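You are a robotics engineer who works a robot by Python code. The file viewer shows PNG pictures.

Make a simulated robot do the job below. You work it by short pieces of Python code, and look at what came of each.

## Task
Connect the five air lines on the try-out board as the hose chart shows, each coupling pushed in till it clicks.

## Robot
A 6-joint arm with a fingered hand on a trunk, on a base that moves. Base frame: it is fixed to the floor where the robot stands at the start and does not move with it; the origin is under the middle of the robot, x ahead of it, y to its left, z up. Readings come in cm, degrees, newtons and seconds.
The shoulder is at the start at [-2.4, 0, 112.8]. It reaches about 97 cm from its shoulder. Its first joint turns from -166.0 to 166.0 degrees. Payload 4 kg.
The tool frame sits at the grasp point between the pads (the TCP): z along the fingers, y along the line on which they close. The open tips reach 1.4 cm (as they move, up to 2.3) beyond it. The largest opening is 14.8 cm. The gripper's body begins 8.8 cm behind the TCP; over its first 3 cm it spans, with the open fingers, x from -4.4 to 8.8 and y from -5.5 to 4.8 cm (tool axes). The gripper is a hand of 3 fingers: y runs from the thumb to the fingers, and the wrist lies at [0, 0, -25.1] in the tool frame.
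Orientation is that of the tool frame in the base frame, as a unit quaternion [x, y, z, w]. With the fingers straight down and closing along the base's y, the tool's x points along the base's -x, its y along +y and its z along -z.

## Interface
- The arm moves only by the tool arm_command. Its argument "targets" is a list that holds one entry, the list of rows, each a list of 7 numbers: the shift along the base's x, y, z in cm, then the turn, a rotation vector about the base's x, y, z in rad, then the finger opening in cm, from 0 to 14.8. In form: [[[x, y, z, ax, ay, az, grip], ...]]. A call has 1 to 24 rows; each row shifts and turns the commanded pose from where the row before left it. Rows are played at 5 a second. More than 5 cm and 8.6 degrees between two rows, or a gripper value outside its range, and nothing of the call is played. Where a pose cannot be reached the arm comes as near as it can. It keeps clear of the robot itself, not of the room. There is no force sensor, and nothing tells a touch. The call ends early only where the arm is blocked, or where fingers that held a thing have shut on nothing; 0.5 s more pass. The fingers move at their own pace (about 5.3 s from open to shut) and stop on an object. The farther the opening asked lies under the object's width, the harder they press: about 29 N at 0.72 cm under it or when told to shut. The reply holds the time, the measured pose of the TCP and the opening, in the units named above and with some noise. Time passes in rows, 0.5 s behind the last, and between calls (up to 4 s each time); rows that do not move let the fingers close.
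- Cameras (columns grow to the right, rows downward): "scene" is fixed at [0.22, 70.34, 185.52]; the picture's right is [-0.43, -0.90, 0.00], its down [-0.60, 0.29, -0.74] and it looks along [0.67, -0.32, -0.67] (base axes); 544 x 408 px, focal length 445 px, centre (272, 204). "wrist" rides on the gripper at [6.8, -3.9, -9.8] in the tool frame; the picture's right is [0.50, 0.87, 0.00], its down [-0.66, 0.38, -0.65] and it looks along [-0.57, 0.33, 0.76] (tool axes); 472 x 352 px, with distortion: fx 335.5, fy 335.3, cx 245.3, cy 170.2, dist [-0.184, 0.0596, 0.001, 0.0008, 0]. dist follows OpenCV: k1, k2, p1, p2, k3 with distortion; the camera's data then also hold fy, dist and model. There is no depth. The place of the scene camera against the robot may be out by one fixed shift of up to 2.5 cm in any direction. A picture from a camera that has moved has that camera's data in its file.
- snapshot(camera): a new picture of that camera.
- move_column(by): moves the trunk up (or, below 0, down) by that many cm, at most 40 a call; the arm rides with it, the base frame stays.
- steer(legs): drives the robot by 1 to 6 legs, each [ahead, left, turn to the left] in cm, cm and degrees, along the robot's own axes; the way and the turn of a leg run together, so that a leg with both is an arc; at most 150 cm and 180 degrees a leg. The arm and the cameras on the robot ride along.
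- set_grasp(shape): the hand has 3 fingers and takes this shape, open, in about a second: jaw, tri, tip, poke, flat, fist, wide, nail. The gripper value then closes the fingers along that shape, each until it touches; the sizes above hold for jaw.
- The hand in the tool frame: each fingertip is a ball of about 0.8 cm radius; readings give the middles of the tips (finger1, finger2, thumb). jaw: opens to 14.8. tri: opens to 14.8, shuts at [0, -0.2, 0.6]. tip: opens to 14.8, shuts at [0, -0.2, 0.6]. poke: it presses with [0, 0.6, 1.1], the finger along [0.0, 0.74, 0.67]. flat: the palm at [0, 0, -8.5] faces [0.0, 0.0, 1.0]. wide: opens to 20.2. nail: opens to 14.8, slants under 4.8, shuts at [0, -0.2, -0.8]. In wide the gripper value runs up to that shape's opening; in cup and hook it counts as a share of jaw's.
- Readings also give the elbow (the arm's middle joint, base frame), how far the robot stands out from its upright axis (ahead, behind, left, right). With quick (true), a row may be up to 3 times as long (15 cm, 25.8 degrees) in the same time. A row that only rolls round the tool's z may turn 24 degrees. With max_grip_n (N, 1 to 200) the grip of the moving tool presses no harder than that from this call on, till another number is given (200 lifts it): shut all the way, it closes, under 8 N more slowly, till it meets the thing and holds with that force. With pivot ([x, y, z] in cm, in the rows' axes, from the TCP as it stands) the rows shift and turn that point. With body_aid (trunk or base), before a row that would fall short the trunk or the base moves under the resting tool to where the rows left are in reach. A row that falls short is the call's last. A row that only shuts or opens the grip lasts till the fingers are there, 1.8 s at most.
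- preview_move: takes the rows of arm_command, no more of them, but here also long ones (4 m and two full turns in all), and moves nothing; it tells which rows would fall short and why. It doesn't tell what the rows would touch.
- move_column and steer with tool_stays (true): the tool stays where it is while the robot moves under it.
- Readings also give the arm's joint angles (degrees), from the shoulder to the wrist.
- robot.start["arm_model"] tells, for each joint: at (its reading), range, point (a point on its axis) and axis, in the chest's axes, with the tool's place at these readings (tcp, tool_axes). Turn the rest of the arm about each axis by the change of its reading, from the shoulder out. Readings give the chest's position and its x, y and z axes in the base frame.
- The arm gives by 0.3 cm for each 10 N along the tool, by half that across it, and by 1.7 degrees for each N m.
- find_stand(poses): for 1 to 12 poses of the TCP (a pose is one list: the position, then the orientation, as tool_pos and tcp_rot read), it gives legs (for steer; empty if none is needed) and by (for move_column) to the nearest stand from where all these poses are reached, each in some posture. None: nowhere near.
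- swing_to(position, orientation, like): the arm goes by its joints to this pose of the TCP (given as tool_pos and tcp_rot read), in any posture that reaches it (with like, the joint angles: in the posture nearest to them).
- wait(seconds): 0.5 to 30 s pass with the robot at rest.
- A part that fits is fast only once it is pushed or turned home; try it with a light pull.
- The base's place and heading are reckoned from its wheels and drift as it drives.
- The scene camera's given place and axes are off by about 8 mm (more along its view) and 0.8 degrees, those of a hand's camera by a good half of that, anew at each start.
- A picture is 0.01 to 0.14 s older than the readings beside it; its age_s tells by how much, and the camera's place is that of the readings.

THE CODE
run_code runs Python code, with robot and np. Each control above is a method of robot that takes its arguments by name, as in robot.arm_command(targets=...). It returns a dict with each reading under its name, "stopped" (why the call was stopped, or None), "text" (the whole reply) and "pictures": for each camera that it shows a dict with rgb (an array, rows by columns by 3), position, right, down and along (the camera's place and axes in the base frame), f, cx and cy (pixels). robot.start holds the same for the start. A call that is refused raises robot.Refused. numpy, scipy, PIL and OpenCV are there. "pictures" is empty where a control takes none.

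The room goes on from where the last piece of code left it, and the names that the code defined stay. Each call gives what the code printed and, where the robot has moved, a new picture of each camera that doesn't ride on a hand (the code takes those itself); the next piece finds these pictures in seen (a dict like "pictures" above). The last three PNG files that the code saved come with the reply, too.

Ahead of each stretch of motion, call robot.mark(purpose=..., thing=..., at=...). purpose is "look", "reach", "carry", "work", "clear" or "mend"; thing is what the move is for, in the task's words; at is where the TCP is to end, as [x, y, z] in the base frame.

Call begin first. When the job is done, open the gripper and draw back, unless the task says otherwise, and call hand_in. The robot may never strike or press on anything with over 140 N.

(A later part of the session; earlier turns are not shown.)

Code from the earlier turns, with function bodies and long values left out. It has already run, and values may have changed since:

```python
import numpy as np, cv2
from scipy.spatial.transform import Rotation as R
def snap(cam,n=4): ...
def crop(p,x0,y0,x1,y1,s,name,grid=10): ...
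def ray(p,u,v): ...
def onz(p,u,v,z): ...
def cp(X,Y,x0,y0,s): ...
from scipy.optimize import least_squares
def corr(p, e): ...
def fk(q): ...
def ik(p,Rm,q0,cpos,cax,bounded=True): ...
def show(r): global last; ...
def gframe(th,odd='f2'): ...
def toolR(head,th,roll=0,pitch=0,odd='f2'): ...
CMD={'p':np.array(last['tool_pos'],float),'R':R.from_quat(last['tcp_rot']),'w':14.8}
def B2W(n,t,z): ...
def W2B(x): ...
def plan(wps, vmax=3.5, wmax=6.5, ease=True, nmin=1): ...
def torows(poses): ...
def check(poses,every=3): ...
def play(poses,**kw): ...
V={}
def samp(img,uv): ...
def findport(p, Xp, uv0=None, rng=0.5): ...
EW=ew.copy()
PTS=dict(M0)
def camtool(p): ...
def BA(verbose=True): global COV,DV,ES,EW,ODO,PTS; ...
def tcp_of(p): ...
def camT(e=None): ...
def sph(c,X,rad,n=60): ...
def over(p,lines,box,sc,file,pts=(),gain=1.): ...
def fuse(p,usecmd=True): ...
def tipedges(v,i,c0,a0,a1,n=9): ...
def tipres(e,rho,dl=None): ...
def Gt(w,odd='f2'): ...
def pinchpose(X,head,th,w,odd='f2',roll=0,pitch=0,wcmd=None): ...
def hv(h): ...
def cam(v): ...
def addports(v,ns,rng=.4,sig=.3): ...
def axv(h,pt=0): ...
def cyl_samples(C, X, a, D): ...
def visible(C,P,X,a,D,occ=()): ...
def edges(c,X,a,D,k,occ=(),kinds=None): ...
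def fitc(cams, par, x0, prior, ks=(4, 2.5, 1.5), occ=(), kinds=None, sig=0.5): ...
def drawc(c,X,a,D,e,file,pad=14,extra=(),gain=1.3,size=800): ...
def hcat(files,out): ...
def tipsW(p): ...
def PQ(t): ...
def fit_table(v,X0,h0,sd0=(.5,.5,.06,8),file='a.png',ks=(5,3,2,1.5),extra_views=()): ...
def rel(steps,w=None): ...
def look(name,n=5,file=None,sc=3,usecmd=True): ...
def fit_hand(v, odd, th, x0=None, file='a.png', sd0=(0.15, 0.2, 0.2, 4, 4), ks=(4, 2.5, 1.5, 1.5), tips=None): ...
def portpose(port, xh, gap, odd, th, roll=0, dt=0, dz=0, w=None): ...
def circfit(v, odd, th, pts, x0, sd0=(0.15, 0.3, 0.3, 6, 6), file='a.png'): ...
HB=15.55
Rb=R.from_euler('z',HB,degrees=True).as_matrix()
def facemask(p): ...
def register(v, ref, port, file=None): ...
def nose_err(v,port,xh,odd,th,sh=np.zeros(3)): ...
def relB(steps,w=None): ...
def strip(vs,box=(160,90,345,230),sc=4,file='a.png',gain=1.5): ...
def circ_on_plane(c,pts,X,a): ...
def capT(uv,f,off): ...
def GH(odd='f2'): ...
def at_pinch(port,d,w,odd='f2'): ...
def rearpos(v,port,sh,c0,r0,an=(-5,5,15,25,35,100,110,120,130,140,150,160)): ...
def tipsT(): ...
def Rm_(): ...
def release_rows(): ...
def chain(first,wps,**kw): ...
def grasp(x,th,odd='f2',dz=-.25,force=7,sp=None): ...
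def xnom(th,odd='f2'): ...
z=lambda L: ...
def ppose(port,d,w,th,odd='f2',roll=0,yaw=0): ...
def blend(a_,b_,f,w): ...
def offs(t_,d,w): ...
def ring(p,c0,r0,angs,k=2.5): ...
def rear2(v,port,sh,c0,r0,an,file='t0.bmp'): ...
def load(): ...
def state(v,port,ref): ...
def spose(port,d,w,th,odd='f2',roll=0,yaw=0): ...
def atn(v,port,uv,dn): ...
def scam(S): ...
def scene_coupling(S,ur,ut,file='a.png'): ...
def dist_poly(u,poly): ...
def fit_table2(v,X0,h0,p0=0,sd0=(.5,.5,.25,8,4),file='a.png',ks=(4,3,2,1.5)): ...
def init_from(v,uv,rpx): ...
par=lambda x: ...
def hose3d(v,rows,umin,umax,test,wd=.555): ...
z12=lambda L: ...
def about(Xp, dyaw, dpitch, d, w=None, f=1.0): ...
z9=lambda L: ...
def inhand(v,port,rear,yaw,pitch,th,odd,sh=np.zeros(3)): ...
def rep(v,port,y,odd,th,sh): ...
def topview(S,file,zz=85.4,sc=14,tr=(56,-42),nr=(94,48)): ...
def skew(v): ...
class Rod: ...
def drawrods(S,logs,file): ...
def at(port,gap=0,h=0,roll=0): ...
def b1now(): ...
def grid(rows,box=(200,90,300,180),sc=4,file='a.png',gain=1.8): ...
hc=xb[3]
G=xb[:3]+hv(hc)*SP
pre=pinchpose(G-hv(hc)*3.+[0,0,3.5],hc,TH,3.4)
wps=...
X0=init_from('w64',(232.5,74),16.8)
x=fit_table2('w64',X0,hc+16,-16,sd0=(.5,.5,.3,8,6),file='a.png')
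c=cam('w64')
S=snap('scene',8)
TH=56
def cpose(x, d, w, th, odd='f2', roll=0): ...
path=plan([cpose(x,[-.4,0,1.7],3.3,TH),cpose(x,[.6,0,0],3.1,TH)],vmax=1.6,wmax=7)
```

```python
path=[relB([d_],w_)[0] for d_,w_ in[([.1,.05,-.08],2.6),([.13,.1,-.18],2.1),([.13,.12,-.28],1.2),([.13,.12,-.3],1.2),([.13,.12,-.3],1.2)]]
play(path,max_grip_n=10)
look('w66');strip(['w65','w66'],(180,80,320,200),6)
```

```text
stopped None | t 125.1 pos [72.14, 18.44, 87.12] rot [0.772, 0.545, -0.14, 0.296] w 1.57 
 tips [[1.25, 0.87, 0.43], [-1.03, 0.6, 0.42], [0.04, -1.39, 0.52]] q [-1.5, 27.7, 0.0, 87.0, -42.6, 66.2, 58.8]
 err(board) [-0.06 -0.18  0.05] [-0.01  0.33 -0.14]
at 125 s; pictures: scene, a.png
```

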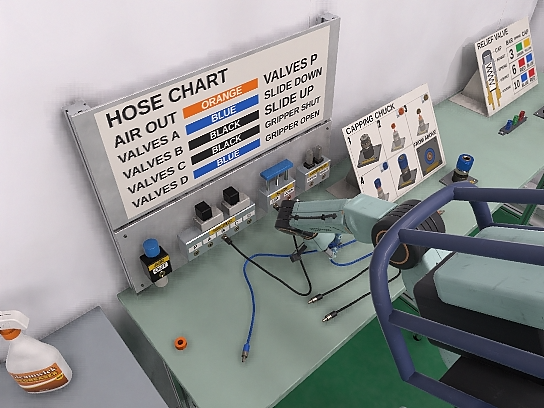

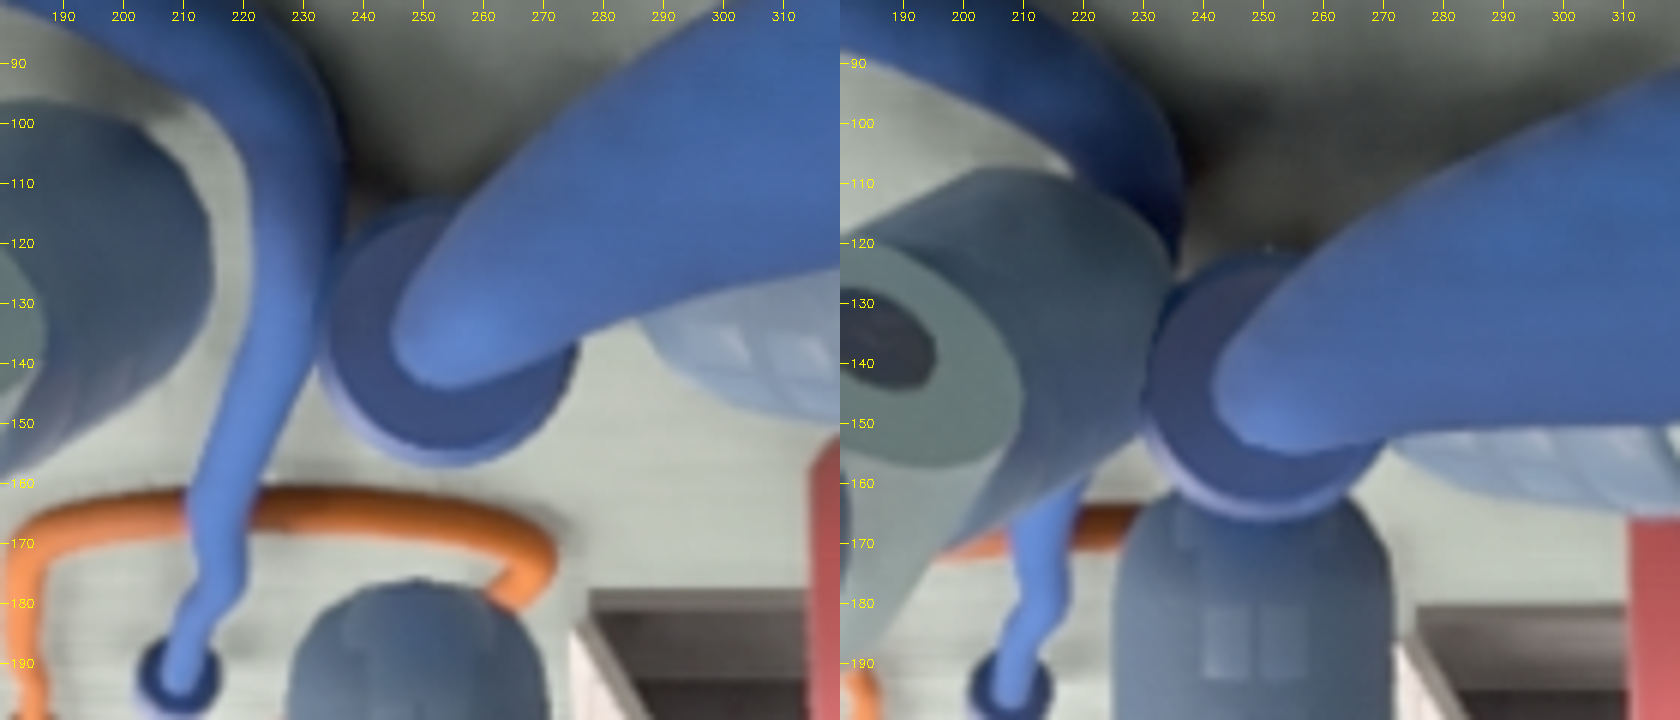

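```python
cpos=np.array(last['chest position']);cax=np.array(last['chest axes'])
for port,odd in(('DOWN','f2'),):
  for th in(50,56,62,68):
    for roll in(0,12,24):
        P,Rm,_=portpose(port,xnom(th,odd),-.5,odd,th,roll);qq,e=ik(P,Rm,np.array([14,18,96,70,15,-130.]),cpos,cax);print(th,roll,qq.round(0),round(e,2),'cam',W2B(P+Rm@[6.8,-3.9,-9.8]).round(1))
```

```text
50 0 [  15.   19.   96.   70.   14. -137.] 0.0 cam [76.7  0.1 95.5]
50 12 [  19.   21.   93.   77.   25. -135.] 0.0 cam [76.7 -0.1 95.5]
50 24 [  22.   23.   91.   81.   35. -132.] 0.0 cam [76.7 -0.4 95.4]
56 0 [  15.   18.   99.  105.   15. -172.] 0.33 cam [76.7  0.1 94.2]
56 12 [  19.   20.   99.  101.   24. -159.] 0.0 cam [76.7  0.1 94.2]
56 24 [  22.   22.   97.   98.   34. -149.] 0.0 cam [76.7  0.1 94.2]
62 0 [  16.   19.   99.  106.   18. -172.] 2.19 cam [76.8  0.1 92.9]
62 12 [  19.   20.  101.  114.   27. -172.] 0.79 cam [76.8  0.4 92.9]
62 24 [  21.   22.  101.  115.   35. -165.] 0.0 cam [76.8  0.7 93. ]
68 0 [  17.   19.   99.  107.   21. -172.] 4.05 cam [77.   0.1 91.6]
68 12 [  20.   20.  101.  115.   30. -172.] 2.61 cam [77.   0.7 91.7]
68 24 [  21.   22.  103.  124.   38. -172.] 0.89 cam [77.   1.2 91.8]
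at 125 s; pictures: none, as the robot has not moved
```

```python
xh=np.array([-.75,0,-.75,0,-4.]);TH=50
end=portpose('DOWN',xh,2,'f2',TH,roll=15,dz=2)
robot.mark(purpose='carry',thing='blue coupling to SLIDE DOWN',at=[float(v) for v in portpose('DOWN',xh,0,'f2',TH,roll=15)[0]])
def wp(n,t,z,h,th,odd='f2',roll=0,w=None): return (Rb@np.array([n,t,z],float),toolR(HB+h,th,roll,0,odd),CMD['w'] if w is None else w)
p0=W2B(CMD['p'])
path=plan([wp(p0[0],p0[1]+.3,p0[2]+3,-94,41),wp(76.5,0,94.5,-70,44),wp(82,0,96.5,-28,43,roll=6),wp(85.3,0,97,-6,45,roll=14),end],wmax=7.5)
check(path,2)
```

```text
1 tcp [74.6 -0.9 91.2] cam [74.6 11.5 93.3] wr [ 74.5  15.8 110. ] q [ -4.  24.  89. -47.  67.  57.] e 0.0 dq 3
3 tcp [75.9 -0.1 93.9] cam [72.9 11.9 95.6] wr [ 71.6  16.6 112.2] q [ -5.  18.  95. -53.  60.  50.] e 0.0 dq 4
5 tcp [77.4 -0.  95.1] cam [71.5 11.  96.8] wr [ 69.   15.1 113.3] q [ -3.  14. 100. -57.  48.  43.] e 0.0 dq 7
7 tcp [79.2 -0.  95.8] cam [70.8  9.2 97.6] wr [ 67.   12.  114.2] q [  1.  10. 104. -57.  34.  32.] e 0.0 dq 7
9 tcp [81.2 -0.  96.3] cam [70.8  6.8 98.2] wr [ 66.1   8.2 114.6] q [  6.   9. 105. -47.  20.  11.] e 0.0 dq 13
10 tcp [82.1 -0.  96.5] cam [71.   5.5 98.3] wr [ 66.    6.  114.8] q [  9.   9. 105. -29.  14. -12.] e 0.0 dq 23
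11 tcp [83.1  0.  96.7] cam [71.4  4.1 98.5] wr [ 66.    3.4 114.8] q [ 12.  10. 104.  12.  11. -58.] e 0.0 dq 45
12 tcp [84.1 -0.  96.9] cam [71.9  2.7 98.5] wr [ 66.3   0.7 114.6] q [ 15.  11. 102.  47.  16. -97.] e 0.0 dq 39
13 tcp [85.1 -0.  97. ] cam [72.7  1.2 98.4] wr [ 67.1  -2.  114.3] q [  18.   14.   99.   61.   23. -115.] e 0.0 dq 18
14 tcp [86.3 -0.  97. ] cam [73.7  0.4 97.1] wr [ 66.7  -3.3 112.4] q [  20.   15.  100.   82.   26. -138.] e 0.0 dq 23
15 tcp [86.8 -0.1 97. ] cam [74.3  0.1 96.4] wr [ 66.5  -3.9 111.2] q [  21.   16.  101.   91.   28. -148.] e 0.0 dq 11
at 125 s; pictures: none, as the robot has not moved
```

```python
path=plan([wp(p0[0],p0[1]+.3,p0[2]+3,-94,41),wp(76.5,0,94.5,-70,42),wp(82,0,96.5,-28,40,roll=6),wp(85.3,0,97,-6,43,roll=14),end],wmax=7)
play(path,max_grip_n=10)
look('w67',file='b.png');over(V['w67'],[],(205,90,295,180),11,'a.png',gain=2.0)
addports('w67',['DOWN','OPEN'])
S=snap('scene',10);crop(S,262,180,322,225,18,'c.png',5)
```

```text
stopped None | t 128.9 pos [83.61, 23.1, 96.96] rot [0.171, 0.869, 0.281, 0.369] w 1.57 
 tips [[1.25, 0.87, 0.43], [-0.86, 0.48, 0.43], [0.04, -1.39, 0.52]] q [20.7, 16.1, 0.0, 100.5, 90.6, 27.4, -147.4]
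 err(board) [-0.09 -0.07 -0.02] [ 0.06  0.14 -0.1 ]
DOWN [1.4 0.7] 0.27 | OPEN [ 3.5 14.8] 0.71 |
at 129 s; pictures: scene, b.png, a.png, c.png
```

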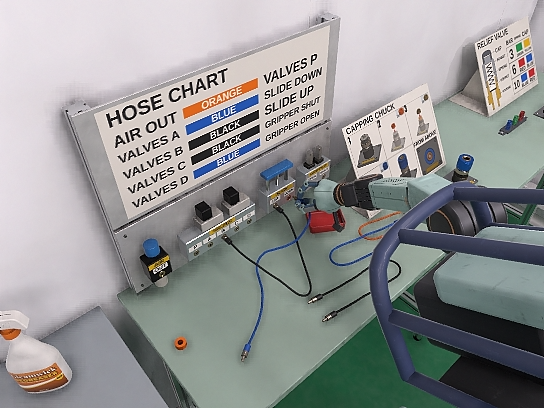

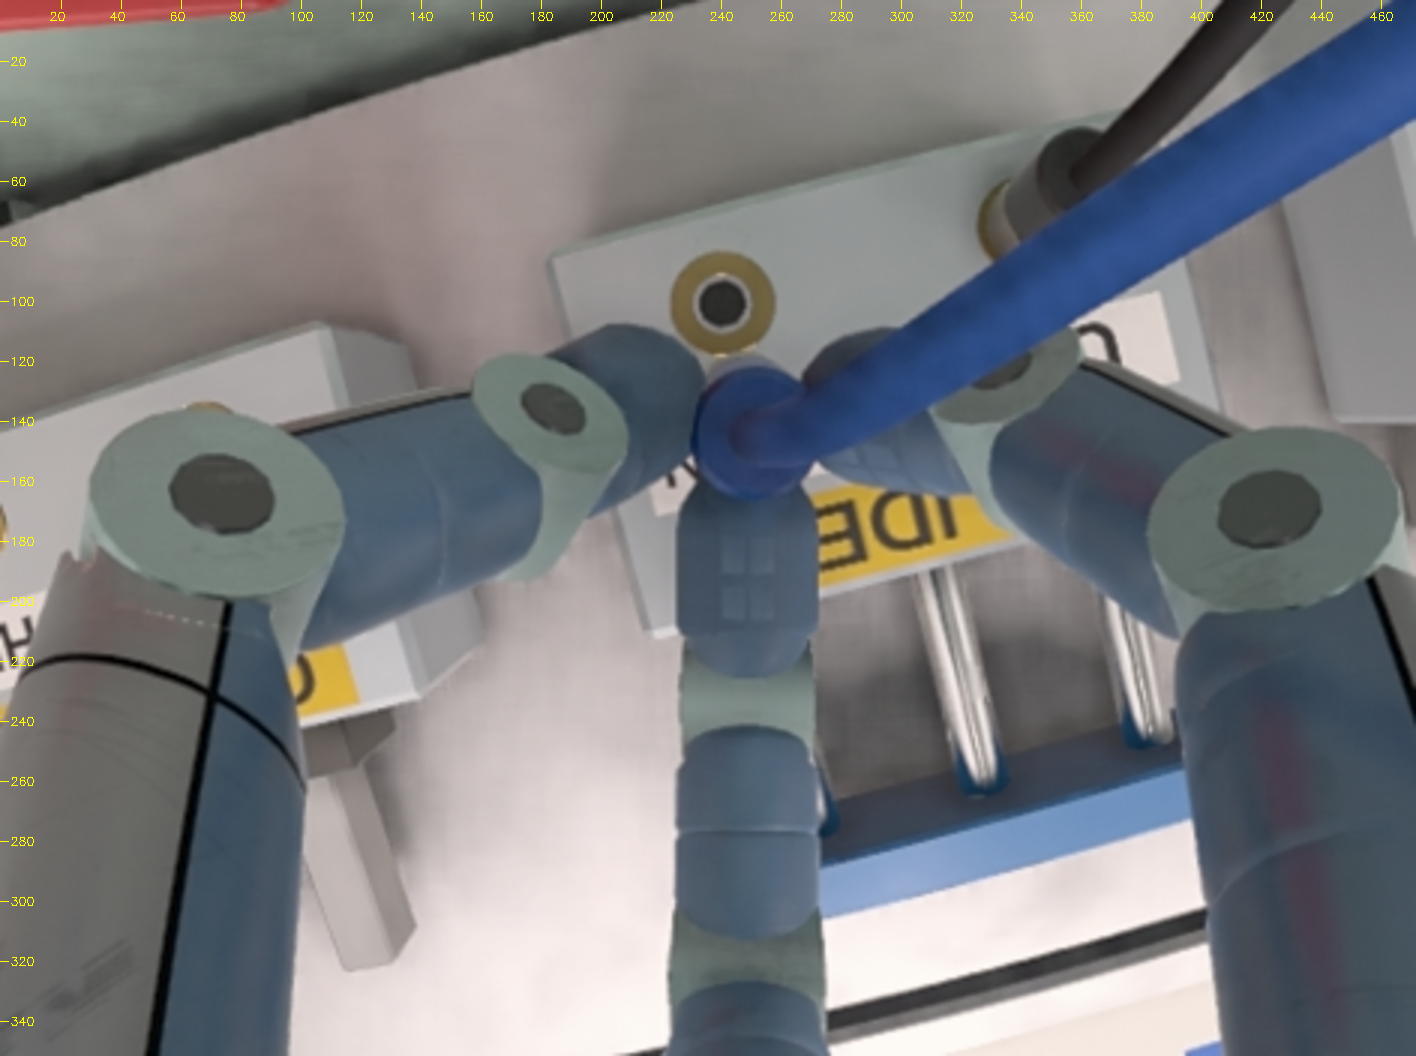

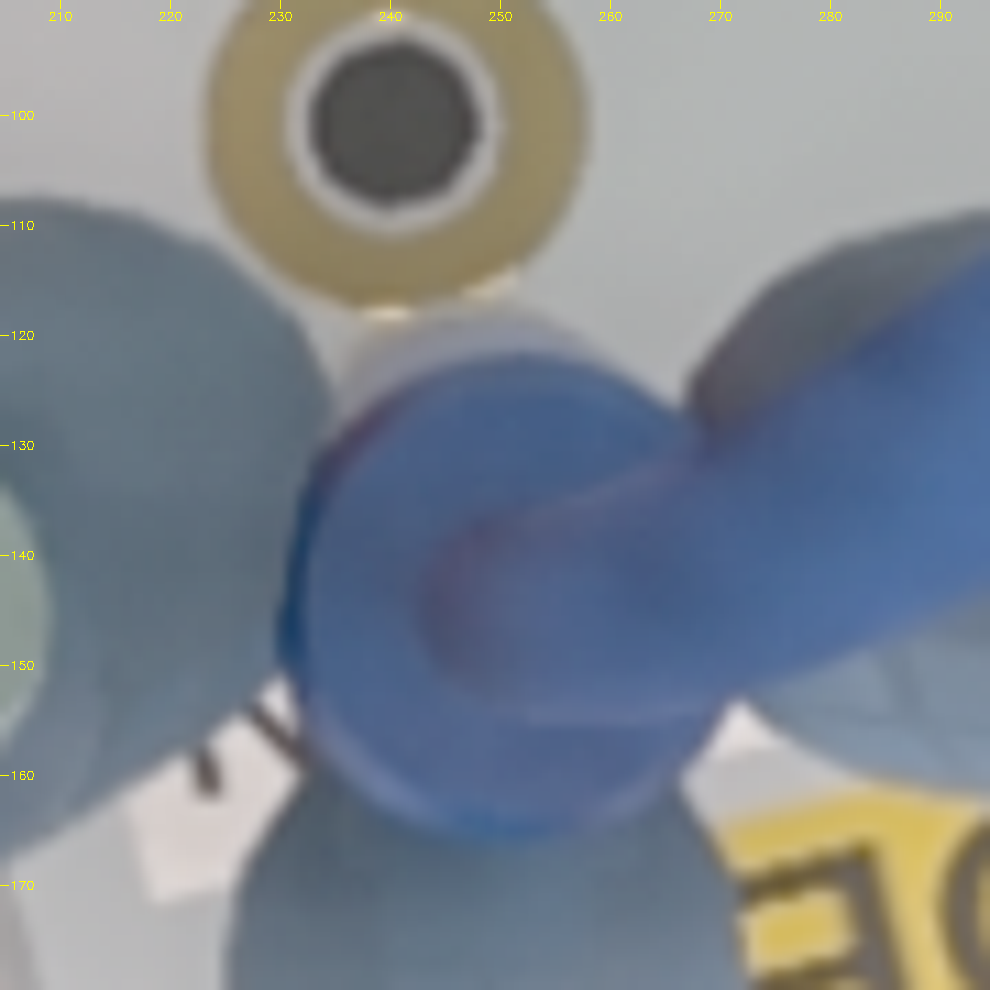

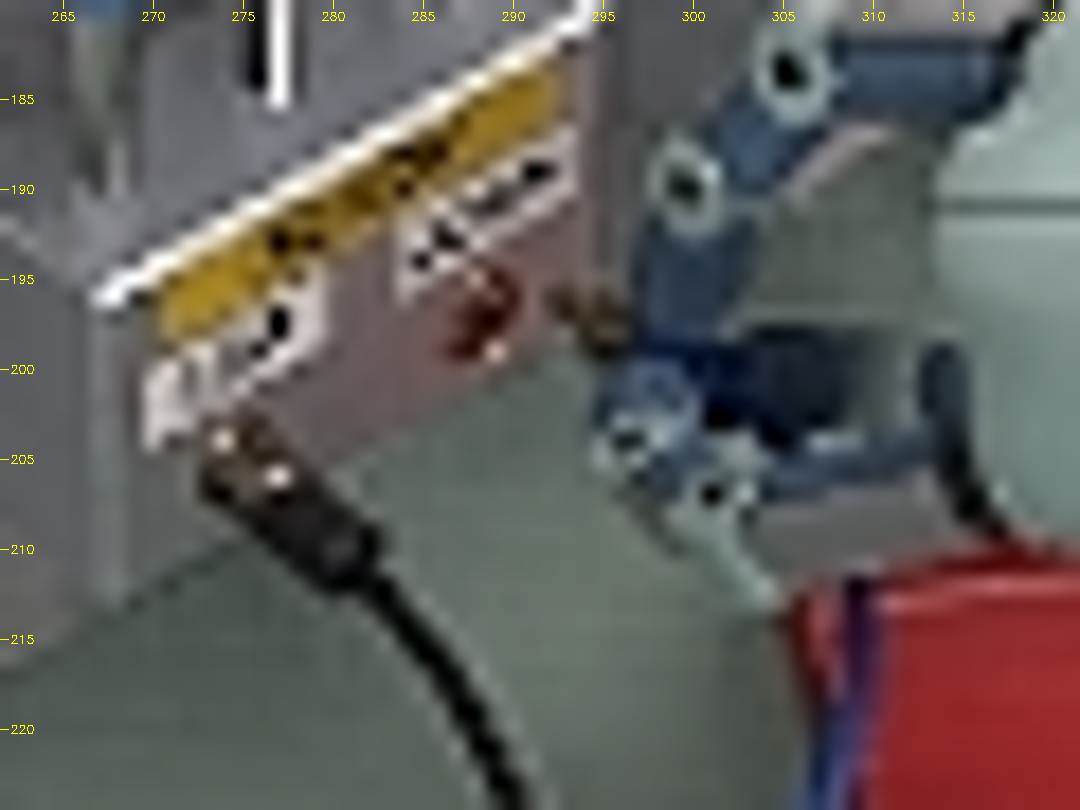

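```python
z11=lambda L:[cp(X,Y,205,90,11) for X,Y in L]
p67={(0,.745):z11([(520,350),(450,362),(400,390),(600,362),(660,398),(295,700),(330,770),(400,825),(500,845),(590,830),(660,790),(720,715)]),(2.73,.745):z11([(345,360),(380,325),(420,308),(480,303),(530,312)])}
y=circfit('w67','f2',50,p67,np.array([-.8,0,-.7,-3,-15]),(.3,.5,.5,10,10),'t0.bmp');y2=fit_hand('w67','f2',50,y,file='t1.bmp',ks=(1.5,1.5));hcat(['t0.bmp','t1.bmp'],'a.png')
for q_ in(y,y2):rep('w67','DOWN',q_,'f2',50,np.zeros(3))
im=V['w67']['rgb'][108:135,228:270].astype(float);im=np.clip((im-40)/(135-40),0,1)*255
crop(dict(rgb=np.pad(im,((108,0),(228,0),(0,0))).astype(np.uint8)),228,108,270,135,24,'b.png',5)
```

```text
in hand [ -0.567   0.048  -0.51   -1.916 -11.251] nose [ 3.354 -0.083 -1.29 ] res [ 0.4 -0.1 -1.3  0.8  0.3 -1.1  0.5  1.1  0.3 -0.  -0.5 -1.2 -0.9  0.5  0.6 -0.  -0.4  0.8  0.1  0.4  0.1  0.4]
in hand [ -0.574   0.071  -0.502  -4.238 -12.009] sd [0.095 0.013 0.018 0.543 0.415] rms 0.57 n 30 
 tips [[0.49, 1.31, -0.27], [1.54, -0.09, 0.98], [0.5, -1.26, -0.39]] nose [ 3.328 -0.218 -1.335]
nose - port (n,t,z) [-1.92  -0.055  1.73 ] yaw,pitch [-0.1 -7.6]
rear [-5.934 -0.046  2.267]
nose - port (n,t,z) [-1.944 -0.174  1.65 ] yaw,pitch [-2.1 -9. ]
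rear [-5.942 -0.025  2.28 ]
at 129 s; pictures: a.png, b.png
```

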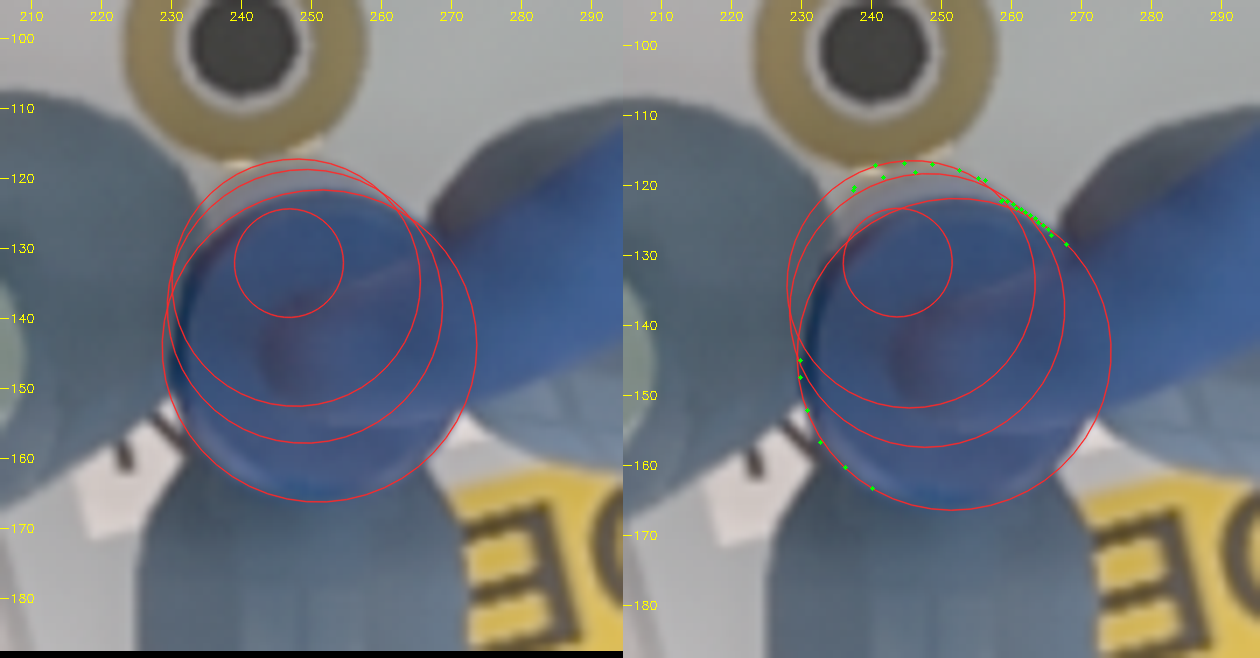

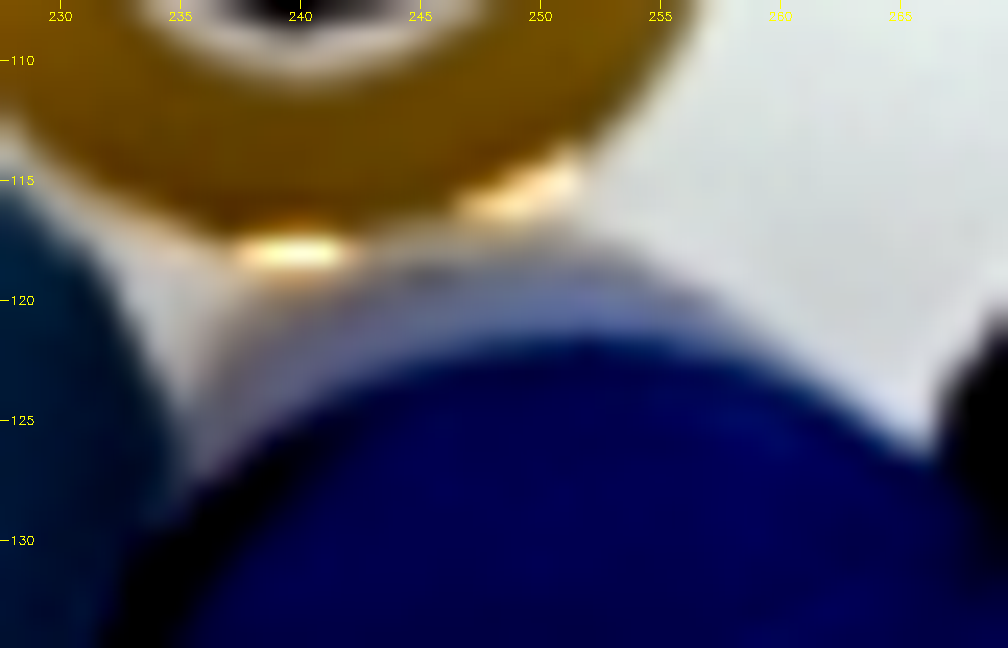

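```python
xh=np.array([-.57,.05,-.51,-2.2,-11.2])
path=plan([portpose('DOWN',xh,.7,'f2',50,roll=22,dz=.35)],vmax=1.2,wmax=5);check(path,1);play(path,max_grip_n=10)
sh=state('w68','DOWN','w67')
over(V['w68'],[],(205,90,295,180),11,'a.png',gain=2.0)
```

```text
0 tcp [87.  -0.1 96.7] cam [74.5  0.1 95.8] wr [ 66.4  -4.2 110.4] q [  21.   17.  101.   96.   29. -153.] e 0.0 dq 6
1 tcp [87.4 -0.1 96.1] cam [74.9  0.1 94.7] wr [ 66.2  -4.7 108.7] q [  21.   18.  102.  104.   32. -159.] e 0.0 dq 8
2 tcp [87.7 -0.1 95.4] cam [75.3  0.2 93.5] wr [ 66.   -5.1 106.9] q [  22.   20.  103.  111.   35. -165.] e 0.0 dq 7
3 tcp [87.9 -0.1 95.1] cam [75.5  0.2 93. ] wr [ 65.9  -5.4 106.1] q [  22.   21.  103.  114.   37. -167.] e 0.0 dq 3
stopped None | t 130.4 pos [84.68, 23.14, 95.05] rot [0.185, 0.826, 0.351, 0.399] w 1.57 
 tips [[1.25, 0.87, 0.43], [-0.86, 0.48, 0.43], [0.04, -1.39, 0.52]] q [22.2, 20.6, 0.0, 103.4, 113.9, 36.8, -167.3]
 err(board) [-0.11 -0.27 -0.07] [-0.1  -0.1  -0.13]
face shift [-0.054 -0.182 -0.141] corr 0.95 n 5939
tcp-port [-4.362 -0.286  0.959] actual-cmd [-0.073 -0.031  0.053] load 0 
tips [[-4.39, 1.14, 0.74], [-3.64, -0.62, 1.64], [-4.31, -1.17, -0.26]]
at 130 s; pictures: scene, a.png
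```

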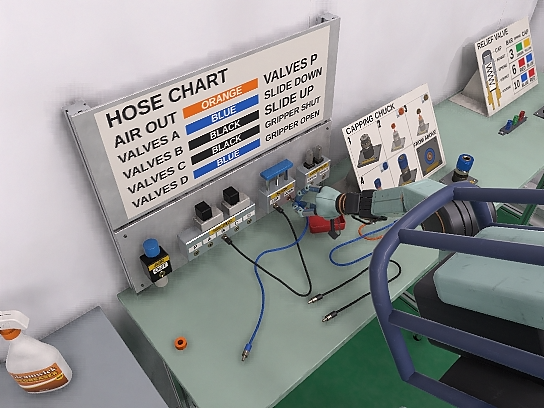

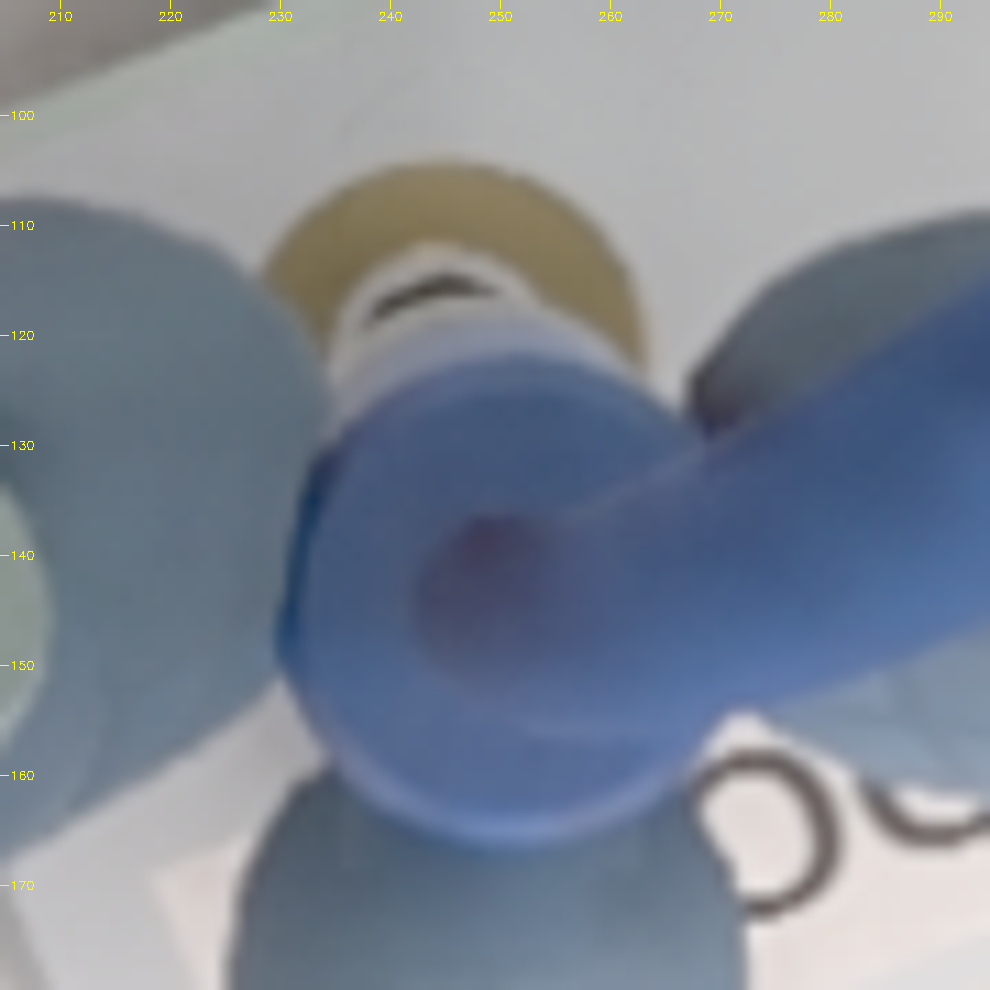

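```python
def ringsh(v,port,pts,n0=0,rad=.89):
    # shift of the port (board axes) as seen directly in v, from points on the brass ring's outer edge
    c=corr(V[v],EW);C=PTS[port]+Rb@[n0,0,0];Y=[]
    for u in pts:
        o_,d_=ray(c,*u);Y.append(W2B(o_+d_*((C-o_)@Rb[:,0])/(d_@Rb[:,0])-C)[1:])
    Y=np.array(Y);o=least_squares(lambda x:np.linalg.norm(Y-x,axis=1)-rad,[0.01,0.01]);print('ring shift',o.x,'res',o.fun.round(2));return np.r_[n0,o.x]
s0=ringsh('w67','DOWN',ring(V['w67'],(240.5,100.5),17.3,np.arange(-20,200,20)),0)
s2=ringsh('w68','DOWN',ring(V['w68'],(245,122.5),18.6,np.arange(0,150,15)),sh[0])
p68={(0,.745):p67[0,.745],(2.73,.745):z11([(370,325),(410,305),(450,296),(490,296),(540,303),(580,320),(610,345),(638,378)])}
y=circfit('w68','f2',50,p68,xh,(.3,.5,.5,10,10),'a.png')
for s_ in(sh,s2):rep('w68','DOWN',y,'f2',50,s_)
```

```text
ring shift [0.054 0.063] res [ 0.    0.01  0.   -0.01 -0.   -0.01  0.01  0.01 -0.    0.   -0.01]
ring shift [-0.138 -0.075] res [-0.   -0.01  0.    0.01  0.   -0.   -0.01  0.   -0.   -0.  ]
in hand [ -0.566   0.048  -0.509  -2.021 -11.98 ] nose [ 3.344 -0.09  -1.339] res [ 0.5 -0.1 -1.2  0.9  0.3 -1.1  0.6  1.1  0.4  0.  -0.4 -1.2 -0.1  0.1 -0.1 -0.3  0.2  0.4 -0.  -0.2  0.  -0.   0.   0.  -0.1]
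nose - port (n,t,z) [-0.768 -0.014  0.364] yaw,pitch [ 0.3 -0.5]
rear [-4.817 -0.033  0.402]
nose - port (n,t,z) [-0.768 -0.058  0.297] yaw,pitch [ 0.3 -0.5]
rear [-4.817 -0.078  0.335]
at 130 s; pictures: a.png
```

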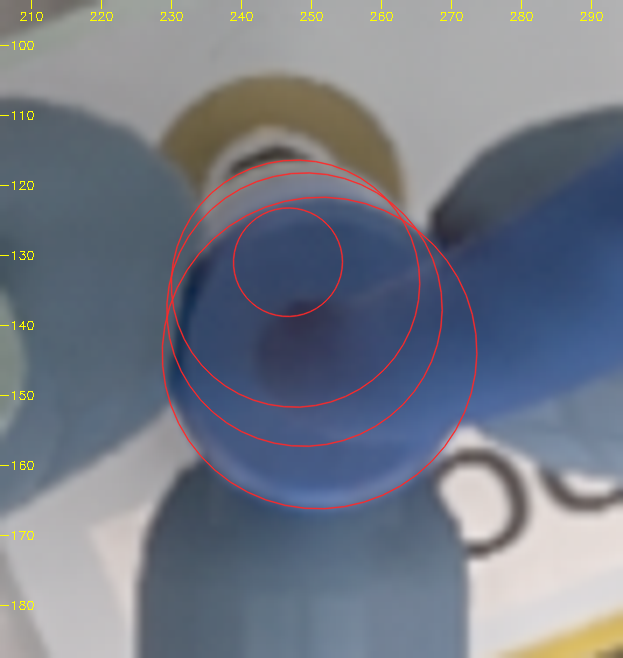

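```python
robot.mark(purpose='work',thing='blue coupling into SLIDE DOWN',at=[float(v) for v in CMD['p']+Rb@[2.1,.06,-.3]])
play(relB([[.3,.06,-.24],[.3,0,-.06],[.3,0,0],[.25,0,0]]),max_grip_n=11)
sh=state('w69','DOWN','w67')
over(V['w69'],[],(205,90,295,180),11,'a.png',gain=2.0)
rep('w69','DOWN',y,'f2',50,sh+s0)
```

```text
stopped None | t 131.7 pos [85.56, 23.63, 94.88] rot [0.184, 0.827, 0.35, 0.4] w 1.59 
 tips [[1.25, 0.87, 0.43], [-0.9, 0.39, 0.3], [0.04, -1.39, 0.52]] q [21.6, 22.0, 0.0, 101.3, 113.5, 36.0, -166.6]
 err(board) [-0.28 -0.09  0.06] [-0.31 -0.11 -0.1 ]
face shift [-0.009 -0.104 -0.006] corr 0.91 n 4822
tcp-port [-3.344 -0.211  0.673] actual-cmd [-0.206 -0.016  0.067] load 4 
tips [[-3.39, 1.15, 0.45], [-2.73, -0.58, 1.36], [-3.31, -1.16, -0.54]]
nose - port (n,t,z) [0.249 0.007 0.01 ] yaw,pitch [ 0.3 -0.6]
rear [-3.801 -0.014  0.053]
at 132 s; pictures: scene, a.png
```

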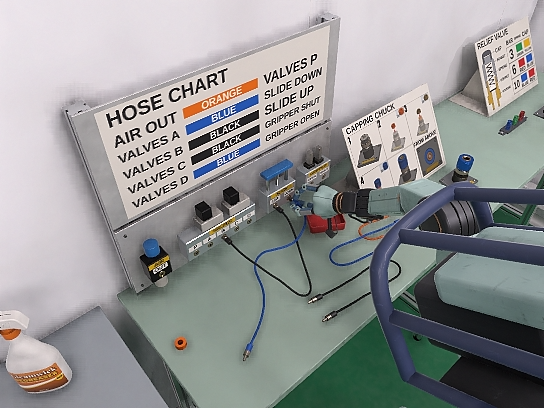

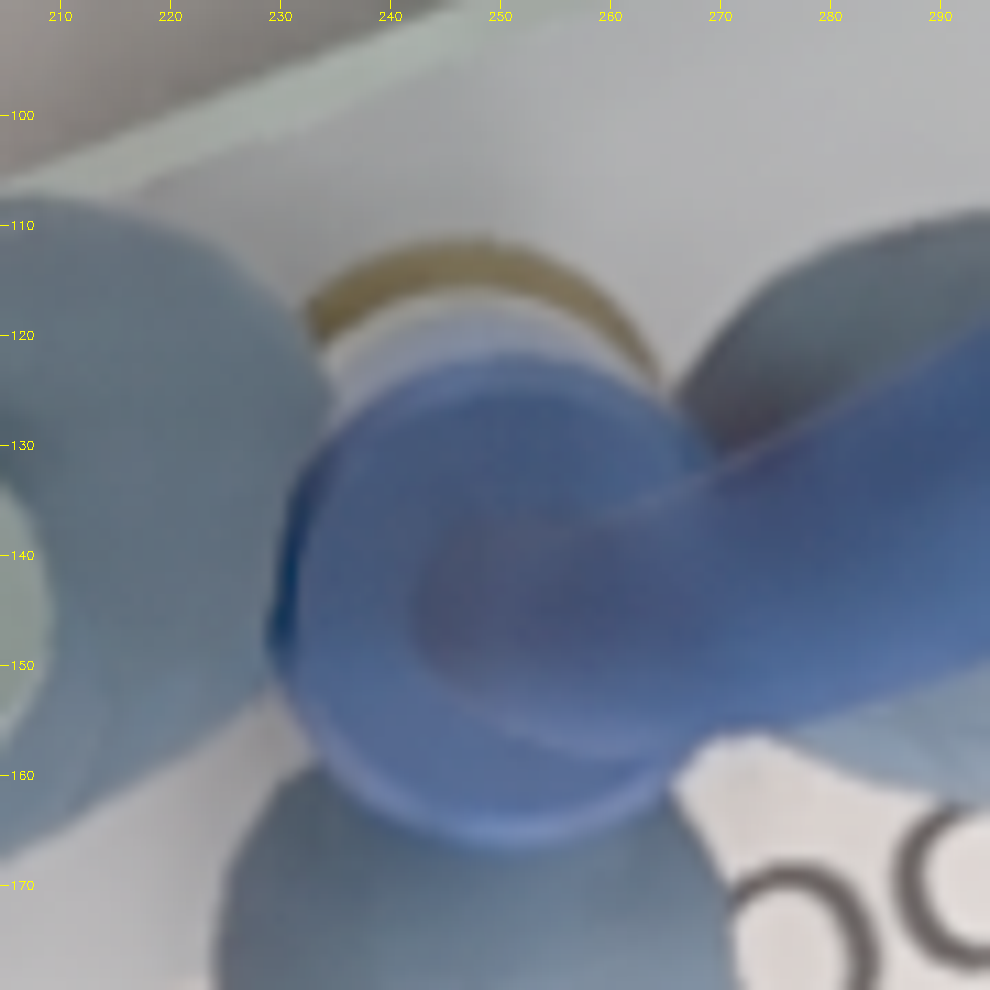

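```python
play(relB([[.1,0,0],[.3,0,0],[.3,0,0],[.15,0,0]],w=1.0),max_grip_n=17)
sh=state('w70','DOWN','w67')
over(V['w70'],[],(205,90,295,180),11,'a.png',gain=2.0)
rep('w70','DOWN',y,'f2',50,sh+s0)
```

```text
stopped None | t 132.7 pos [85.94, 23.67, 94.89] rot [0.186, 0.827, 0.35, 0.399] w 1.58 
 tips [[1.25, 0.87, 0.43], [-0.76, 0.37, 0.32], [0.07, -1.34, 0.56]] q [21.4, 22.6, 0.0, 100.0, 112.8, 35.5, -165.6]
 err(board) [-0.76 -0.16  0.07] [-0.15  0.03 -0.25]
face shift [-0.07  -0.074 -0.119] corr 0.9 n 5210
tcp-port [-2.847 -0.255  0.782] actual-cmd [-0.558 -0.06   0.176] load 12 
tips [[-2.88, 1.18, 0.56], [-2.26, -0.65, 1.47], [-2.81, -1.13, -0.43]]
nose - port (n,t,z) [ 0.747 -0.044  0.121] yaw,pitch [ 0.2 -0.6]
rear [-3.303 -0.056  0.162]
at 133 s; pictures: scene, a.png
```

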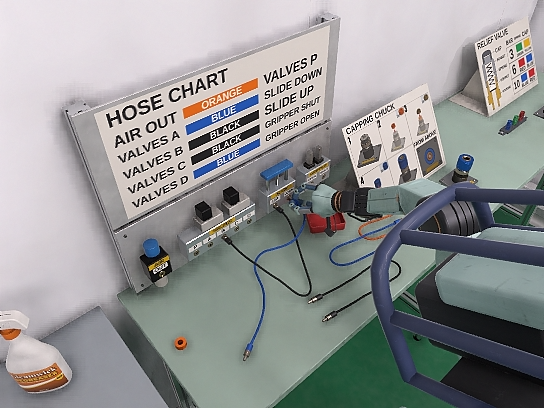

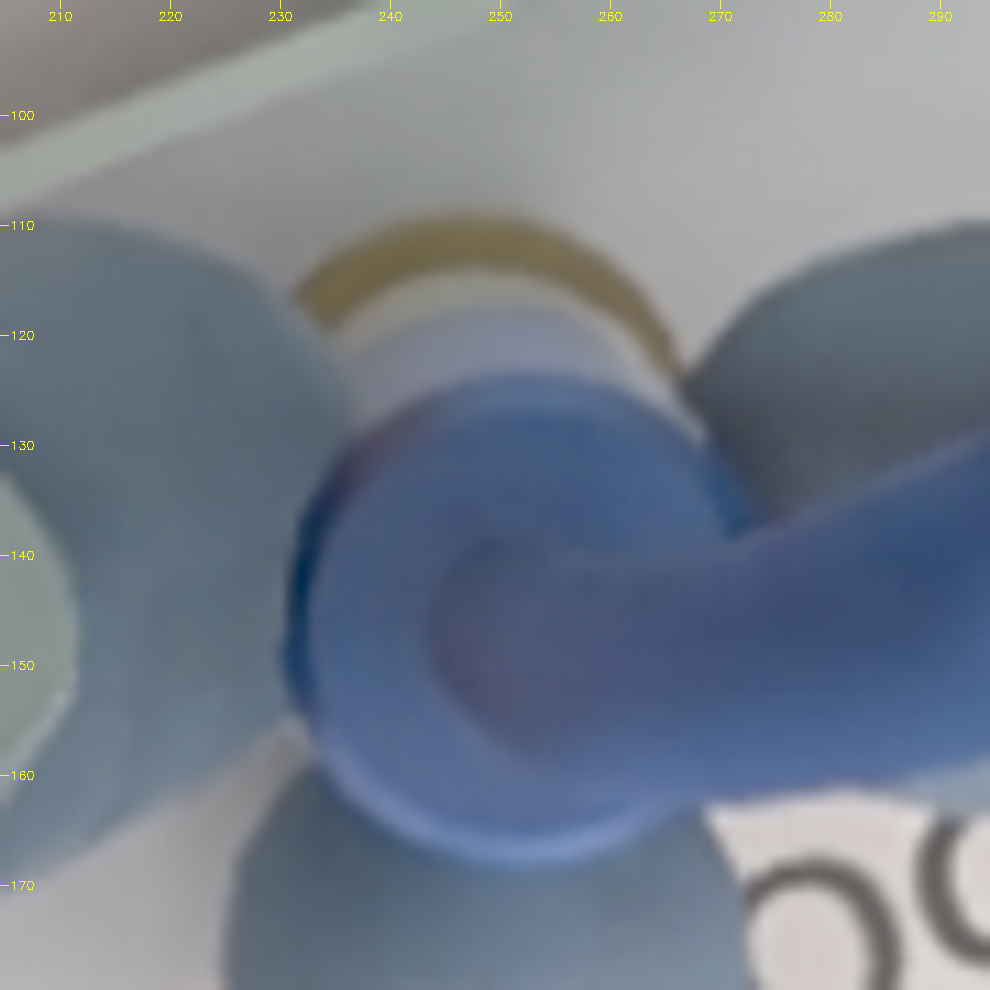

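```python
play(relB([[.1,0,-.12],[.3,0,-.07],[.3,0,0],[.1,0,0]],w=.8),max_grip_n=22)
sh=state('w71','DOWN','w67')
strip(['w70','w71'],(205,90,295,180),8,'a.png',gain=2.0)
rep('w71','DOWN',y,'f2',50,sh+s0)
```

```text
stopped None | t 133.5 pos [86.69, 23.89, 94.88] rot [0.186, 0.826, 0.351, 0.4] w 1.6 
 tips [[1.25, 0.87, 0.43], [-0.76, 0.37, 0.32], [0.07, -1.34, 0.56]] q [21.2, 23.4, 0.0, 98.8, 112.8, 35.3, -165.3]
 err(board) [-0.78 -0.15  0.25] [-0.09 -0.16 -0.26]
face shift [ 0.009 -0.058 -0.07 ] corr 0.92 n 4906
tcp-port [-2.313 -0.276  0.73 ] actual-cmd [-0.824 -0.081  0.314] load 21 
tips [[-2.32, 1.14, 0.5], [-1.78, -0.57, 1.41], [-2.22, -1.07, -0.39]]
nose - port (n,t,z) [ 1.283 -0.063  0.081] yaw,pitch [ 0.2 -0.4]
rear [-2.767 -0.076  0.11 ]
at 134 s; pictures: scene, a.png
```

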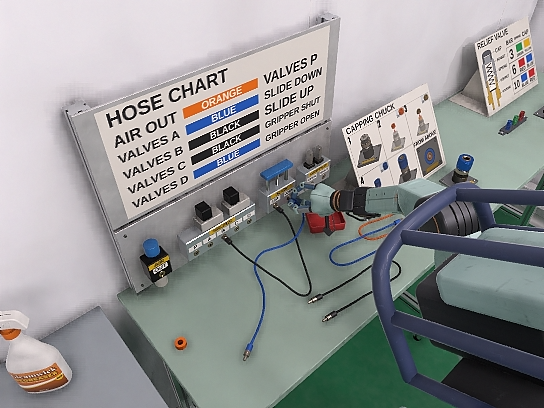

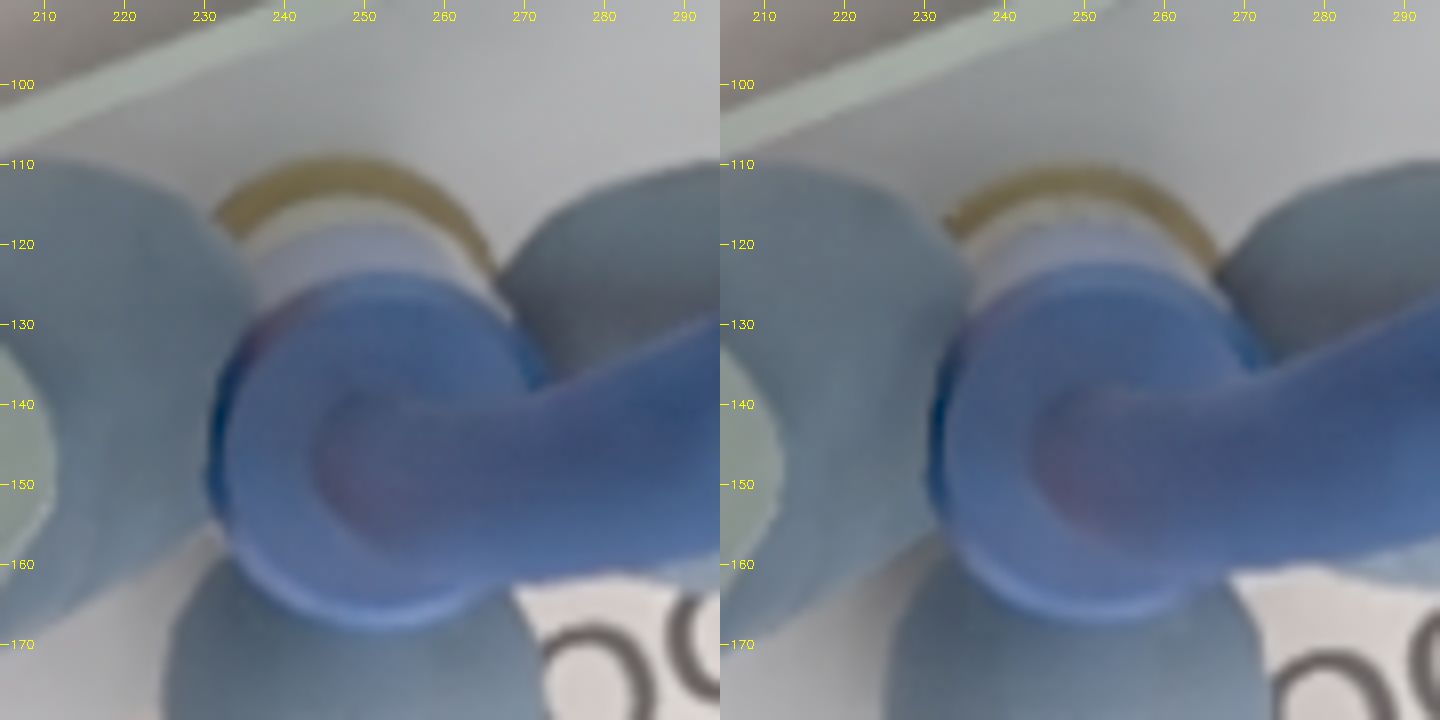

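```python
play(relB([[-.5,0,.15],[-.5,0,.15],[-.4,0,.05]]),max_grip_n=22)
sh=state('w72','DOWN','w67')
strip(['w71','w72'],(205,90,295,180),8,'a.png',gain=2.0)
rep('w72','DOWN',y,'f2',50,sh+s0)
S=snap('scene',10);crop(S,220,325,270,375,18,'b.png',5)
```

```text
stopped None | t 134.6 pos [86.4, 23.81, 94.96] rot [0.185, 0.826, 0.351, 0.401] w 1.47 
 tips [[1.12, 0.91, 0.43], [-0.76, 0.37, 0.32], [0.07, -1.34, 0.56]] q [21.3, 22.5, 0.0, 100.1, 113.5, 35.6, -166.2]
 err(board) [ 0.32 -0.15 -0.02] [-0.19 -0.27 -0.21]
face shift [-0.035 -0.173  0.005] corr 0.91 n 5271
tcp-port [-2.54  -0.188  0.782] actual-cmd [0.348 0.007 0.016] load -10 
tips [[-2.51, 1.19, 0.7], [-1.96, -0.52, 1.41], [-2.5, -1.0, -0.29]]
nose - port (n,t,z) [1.056 0.024 0.134] yaw,pitch [ 0.2 -0.4]
rear [-2.994  0.01   0.16 ]
at 135 s; pictures: scene, a.png, b.png
```

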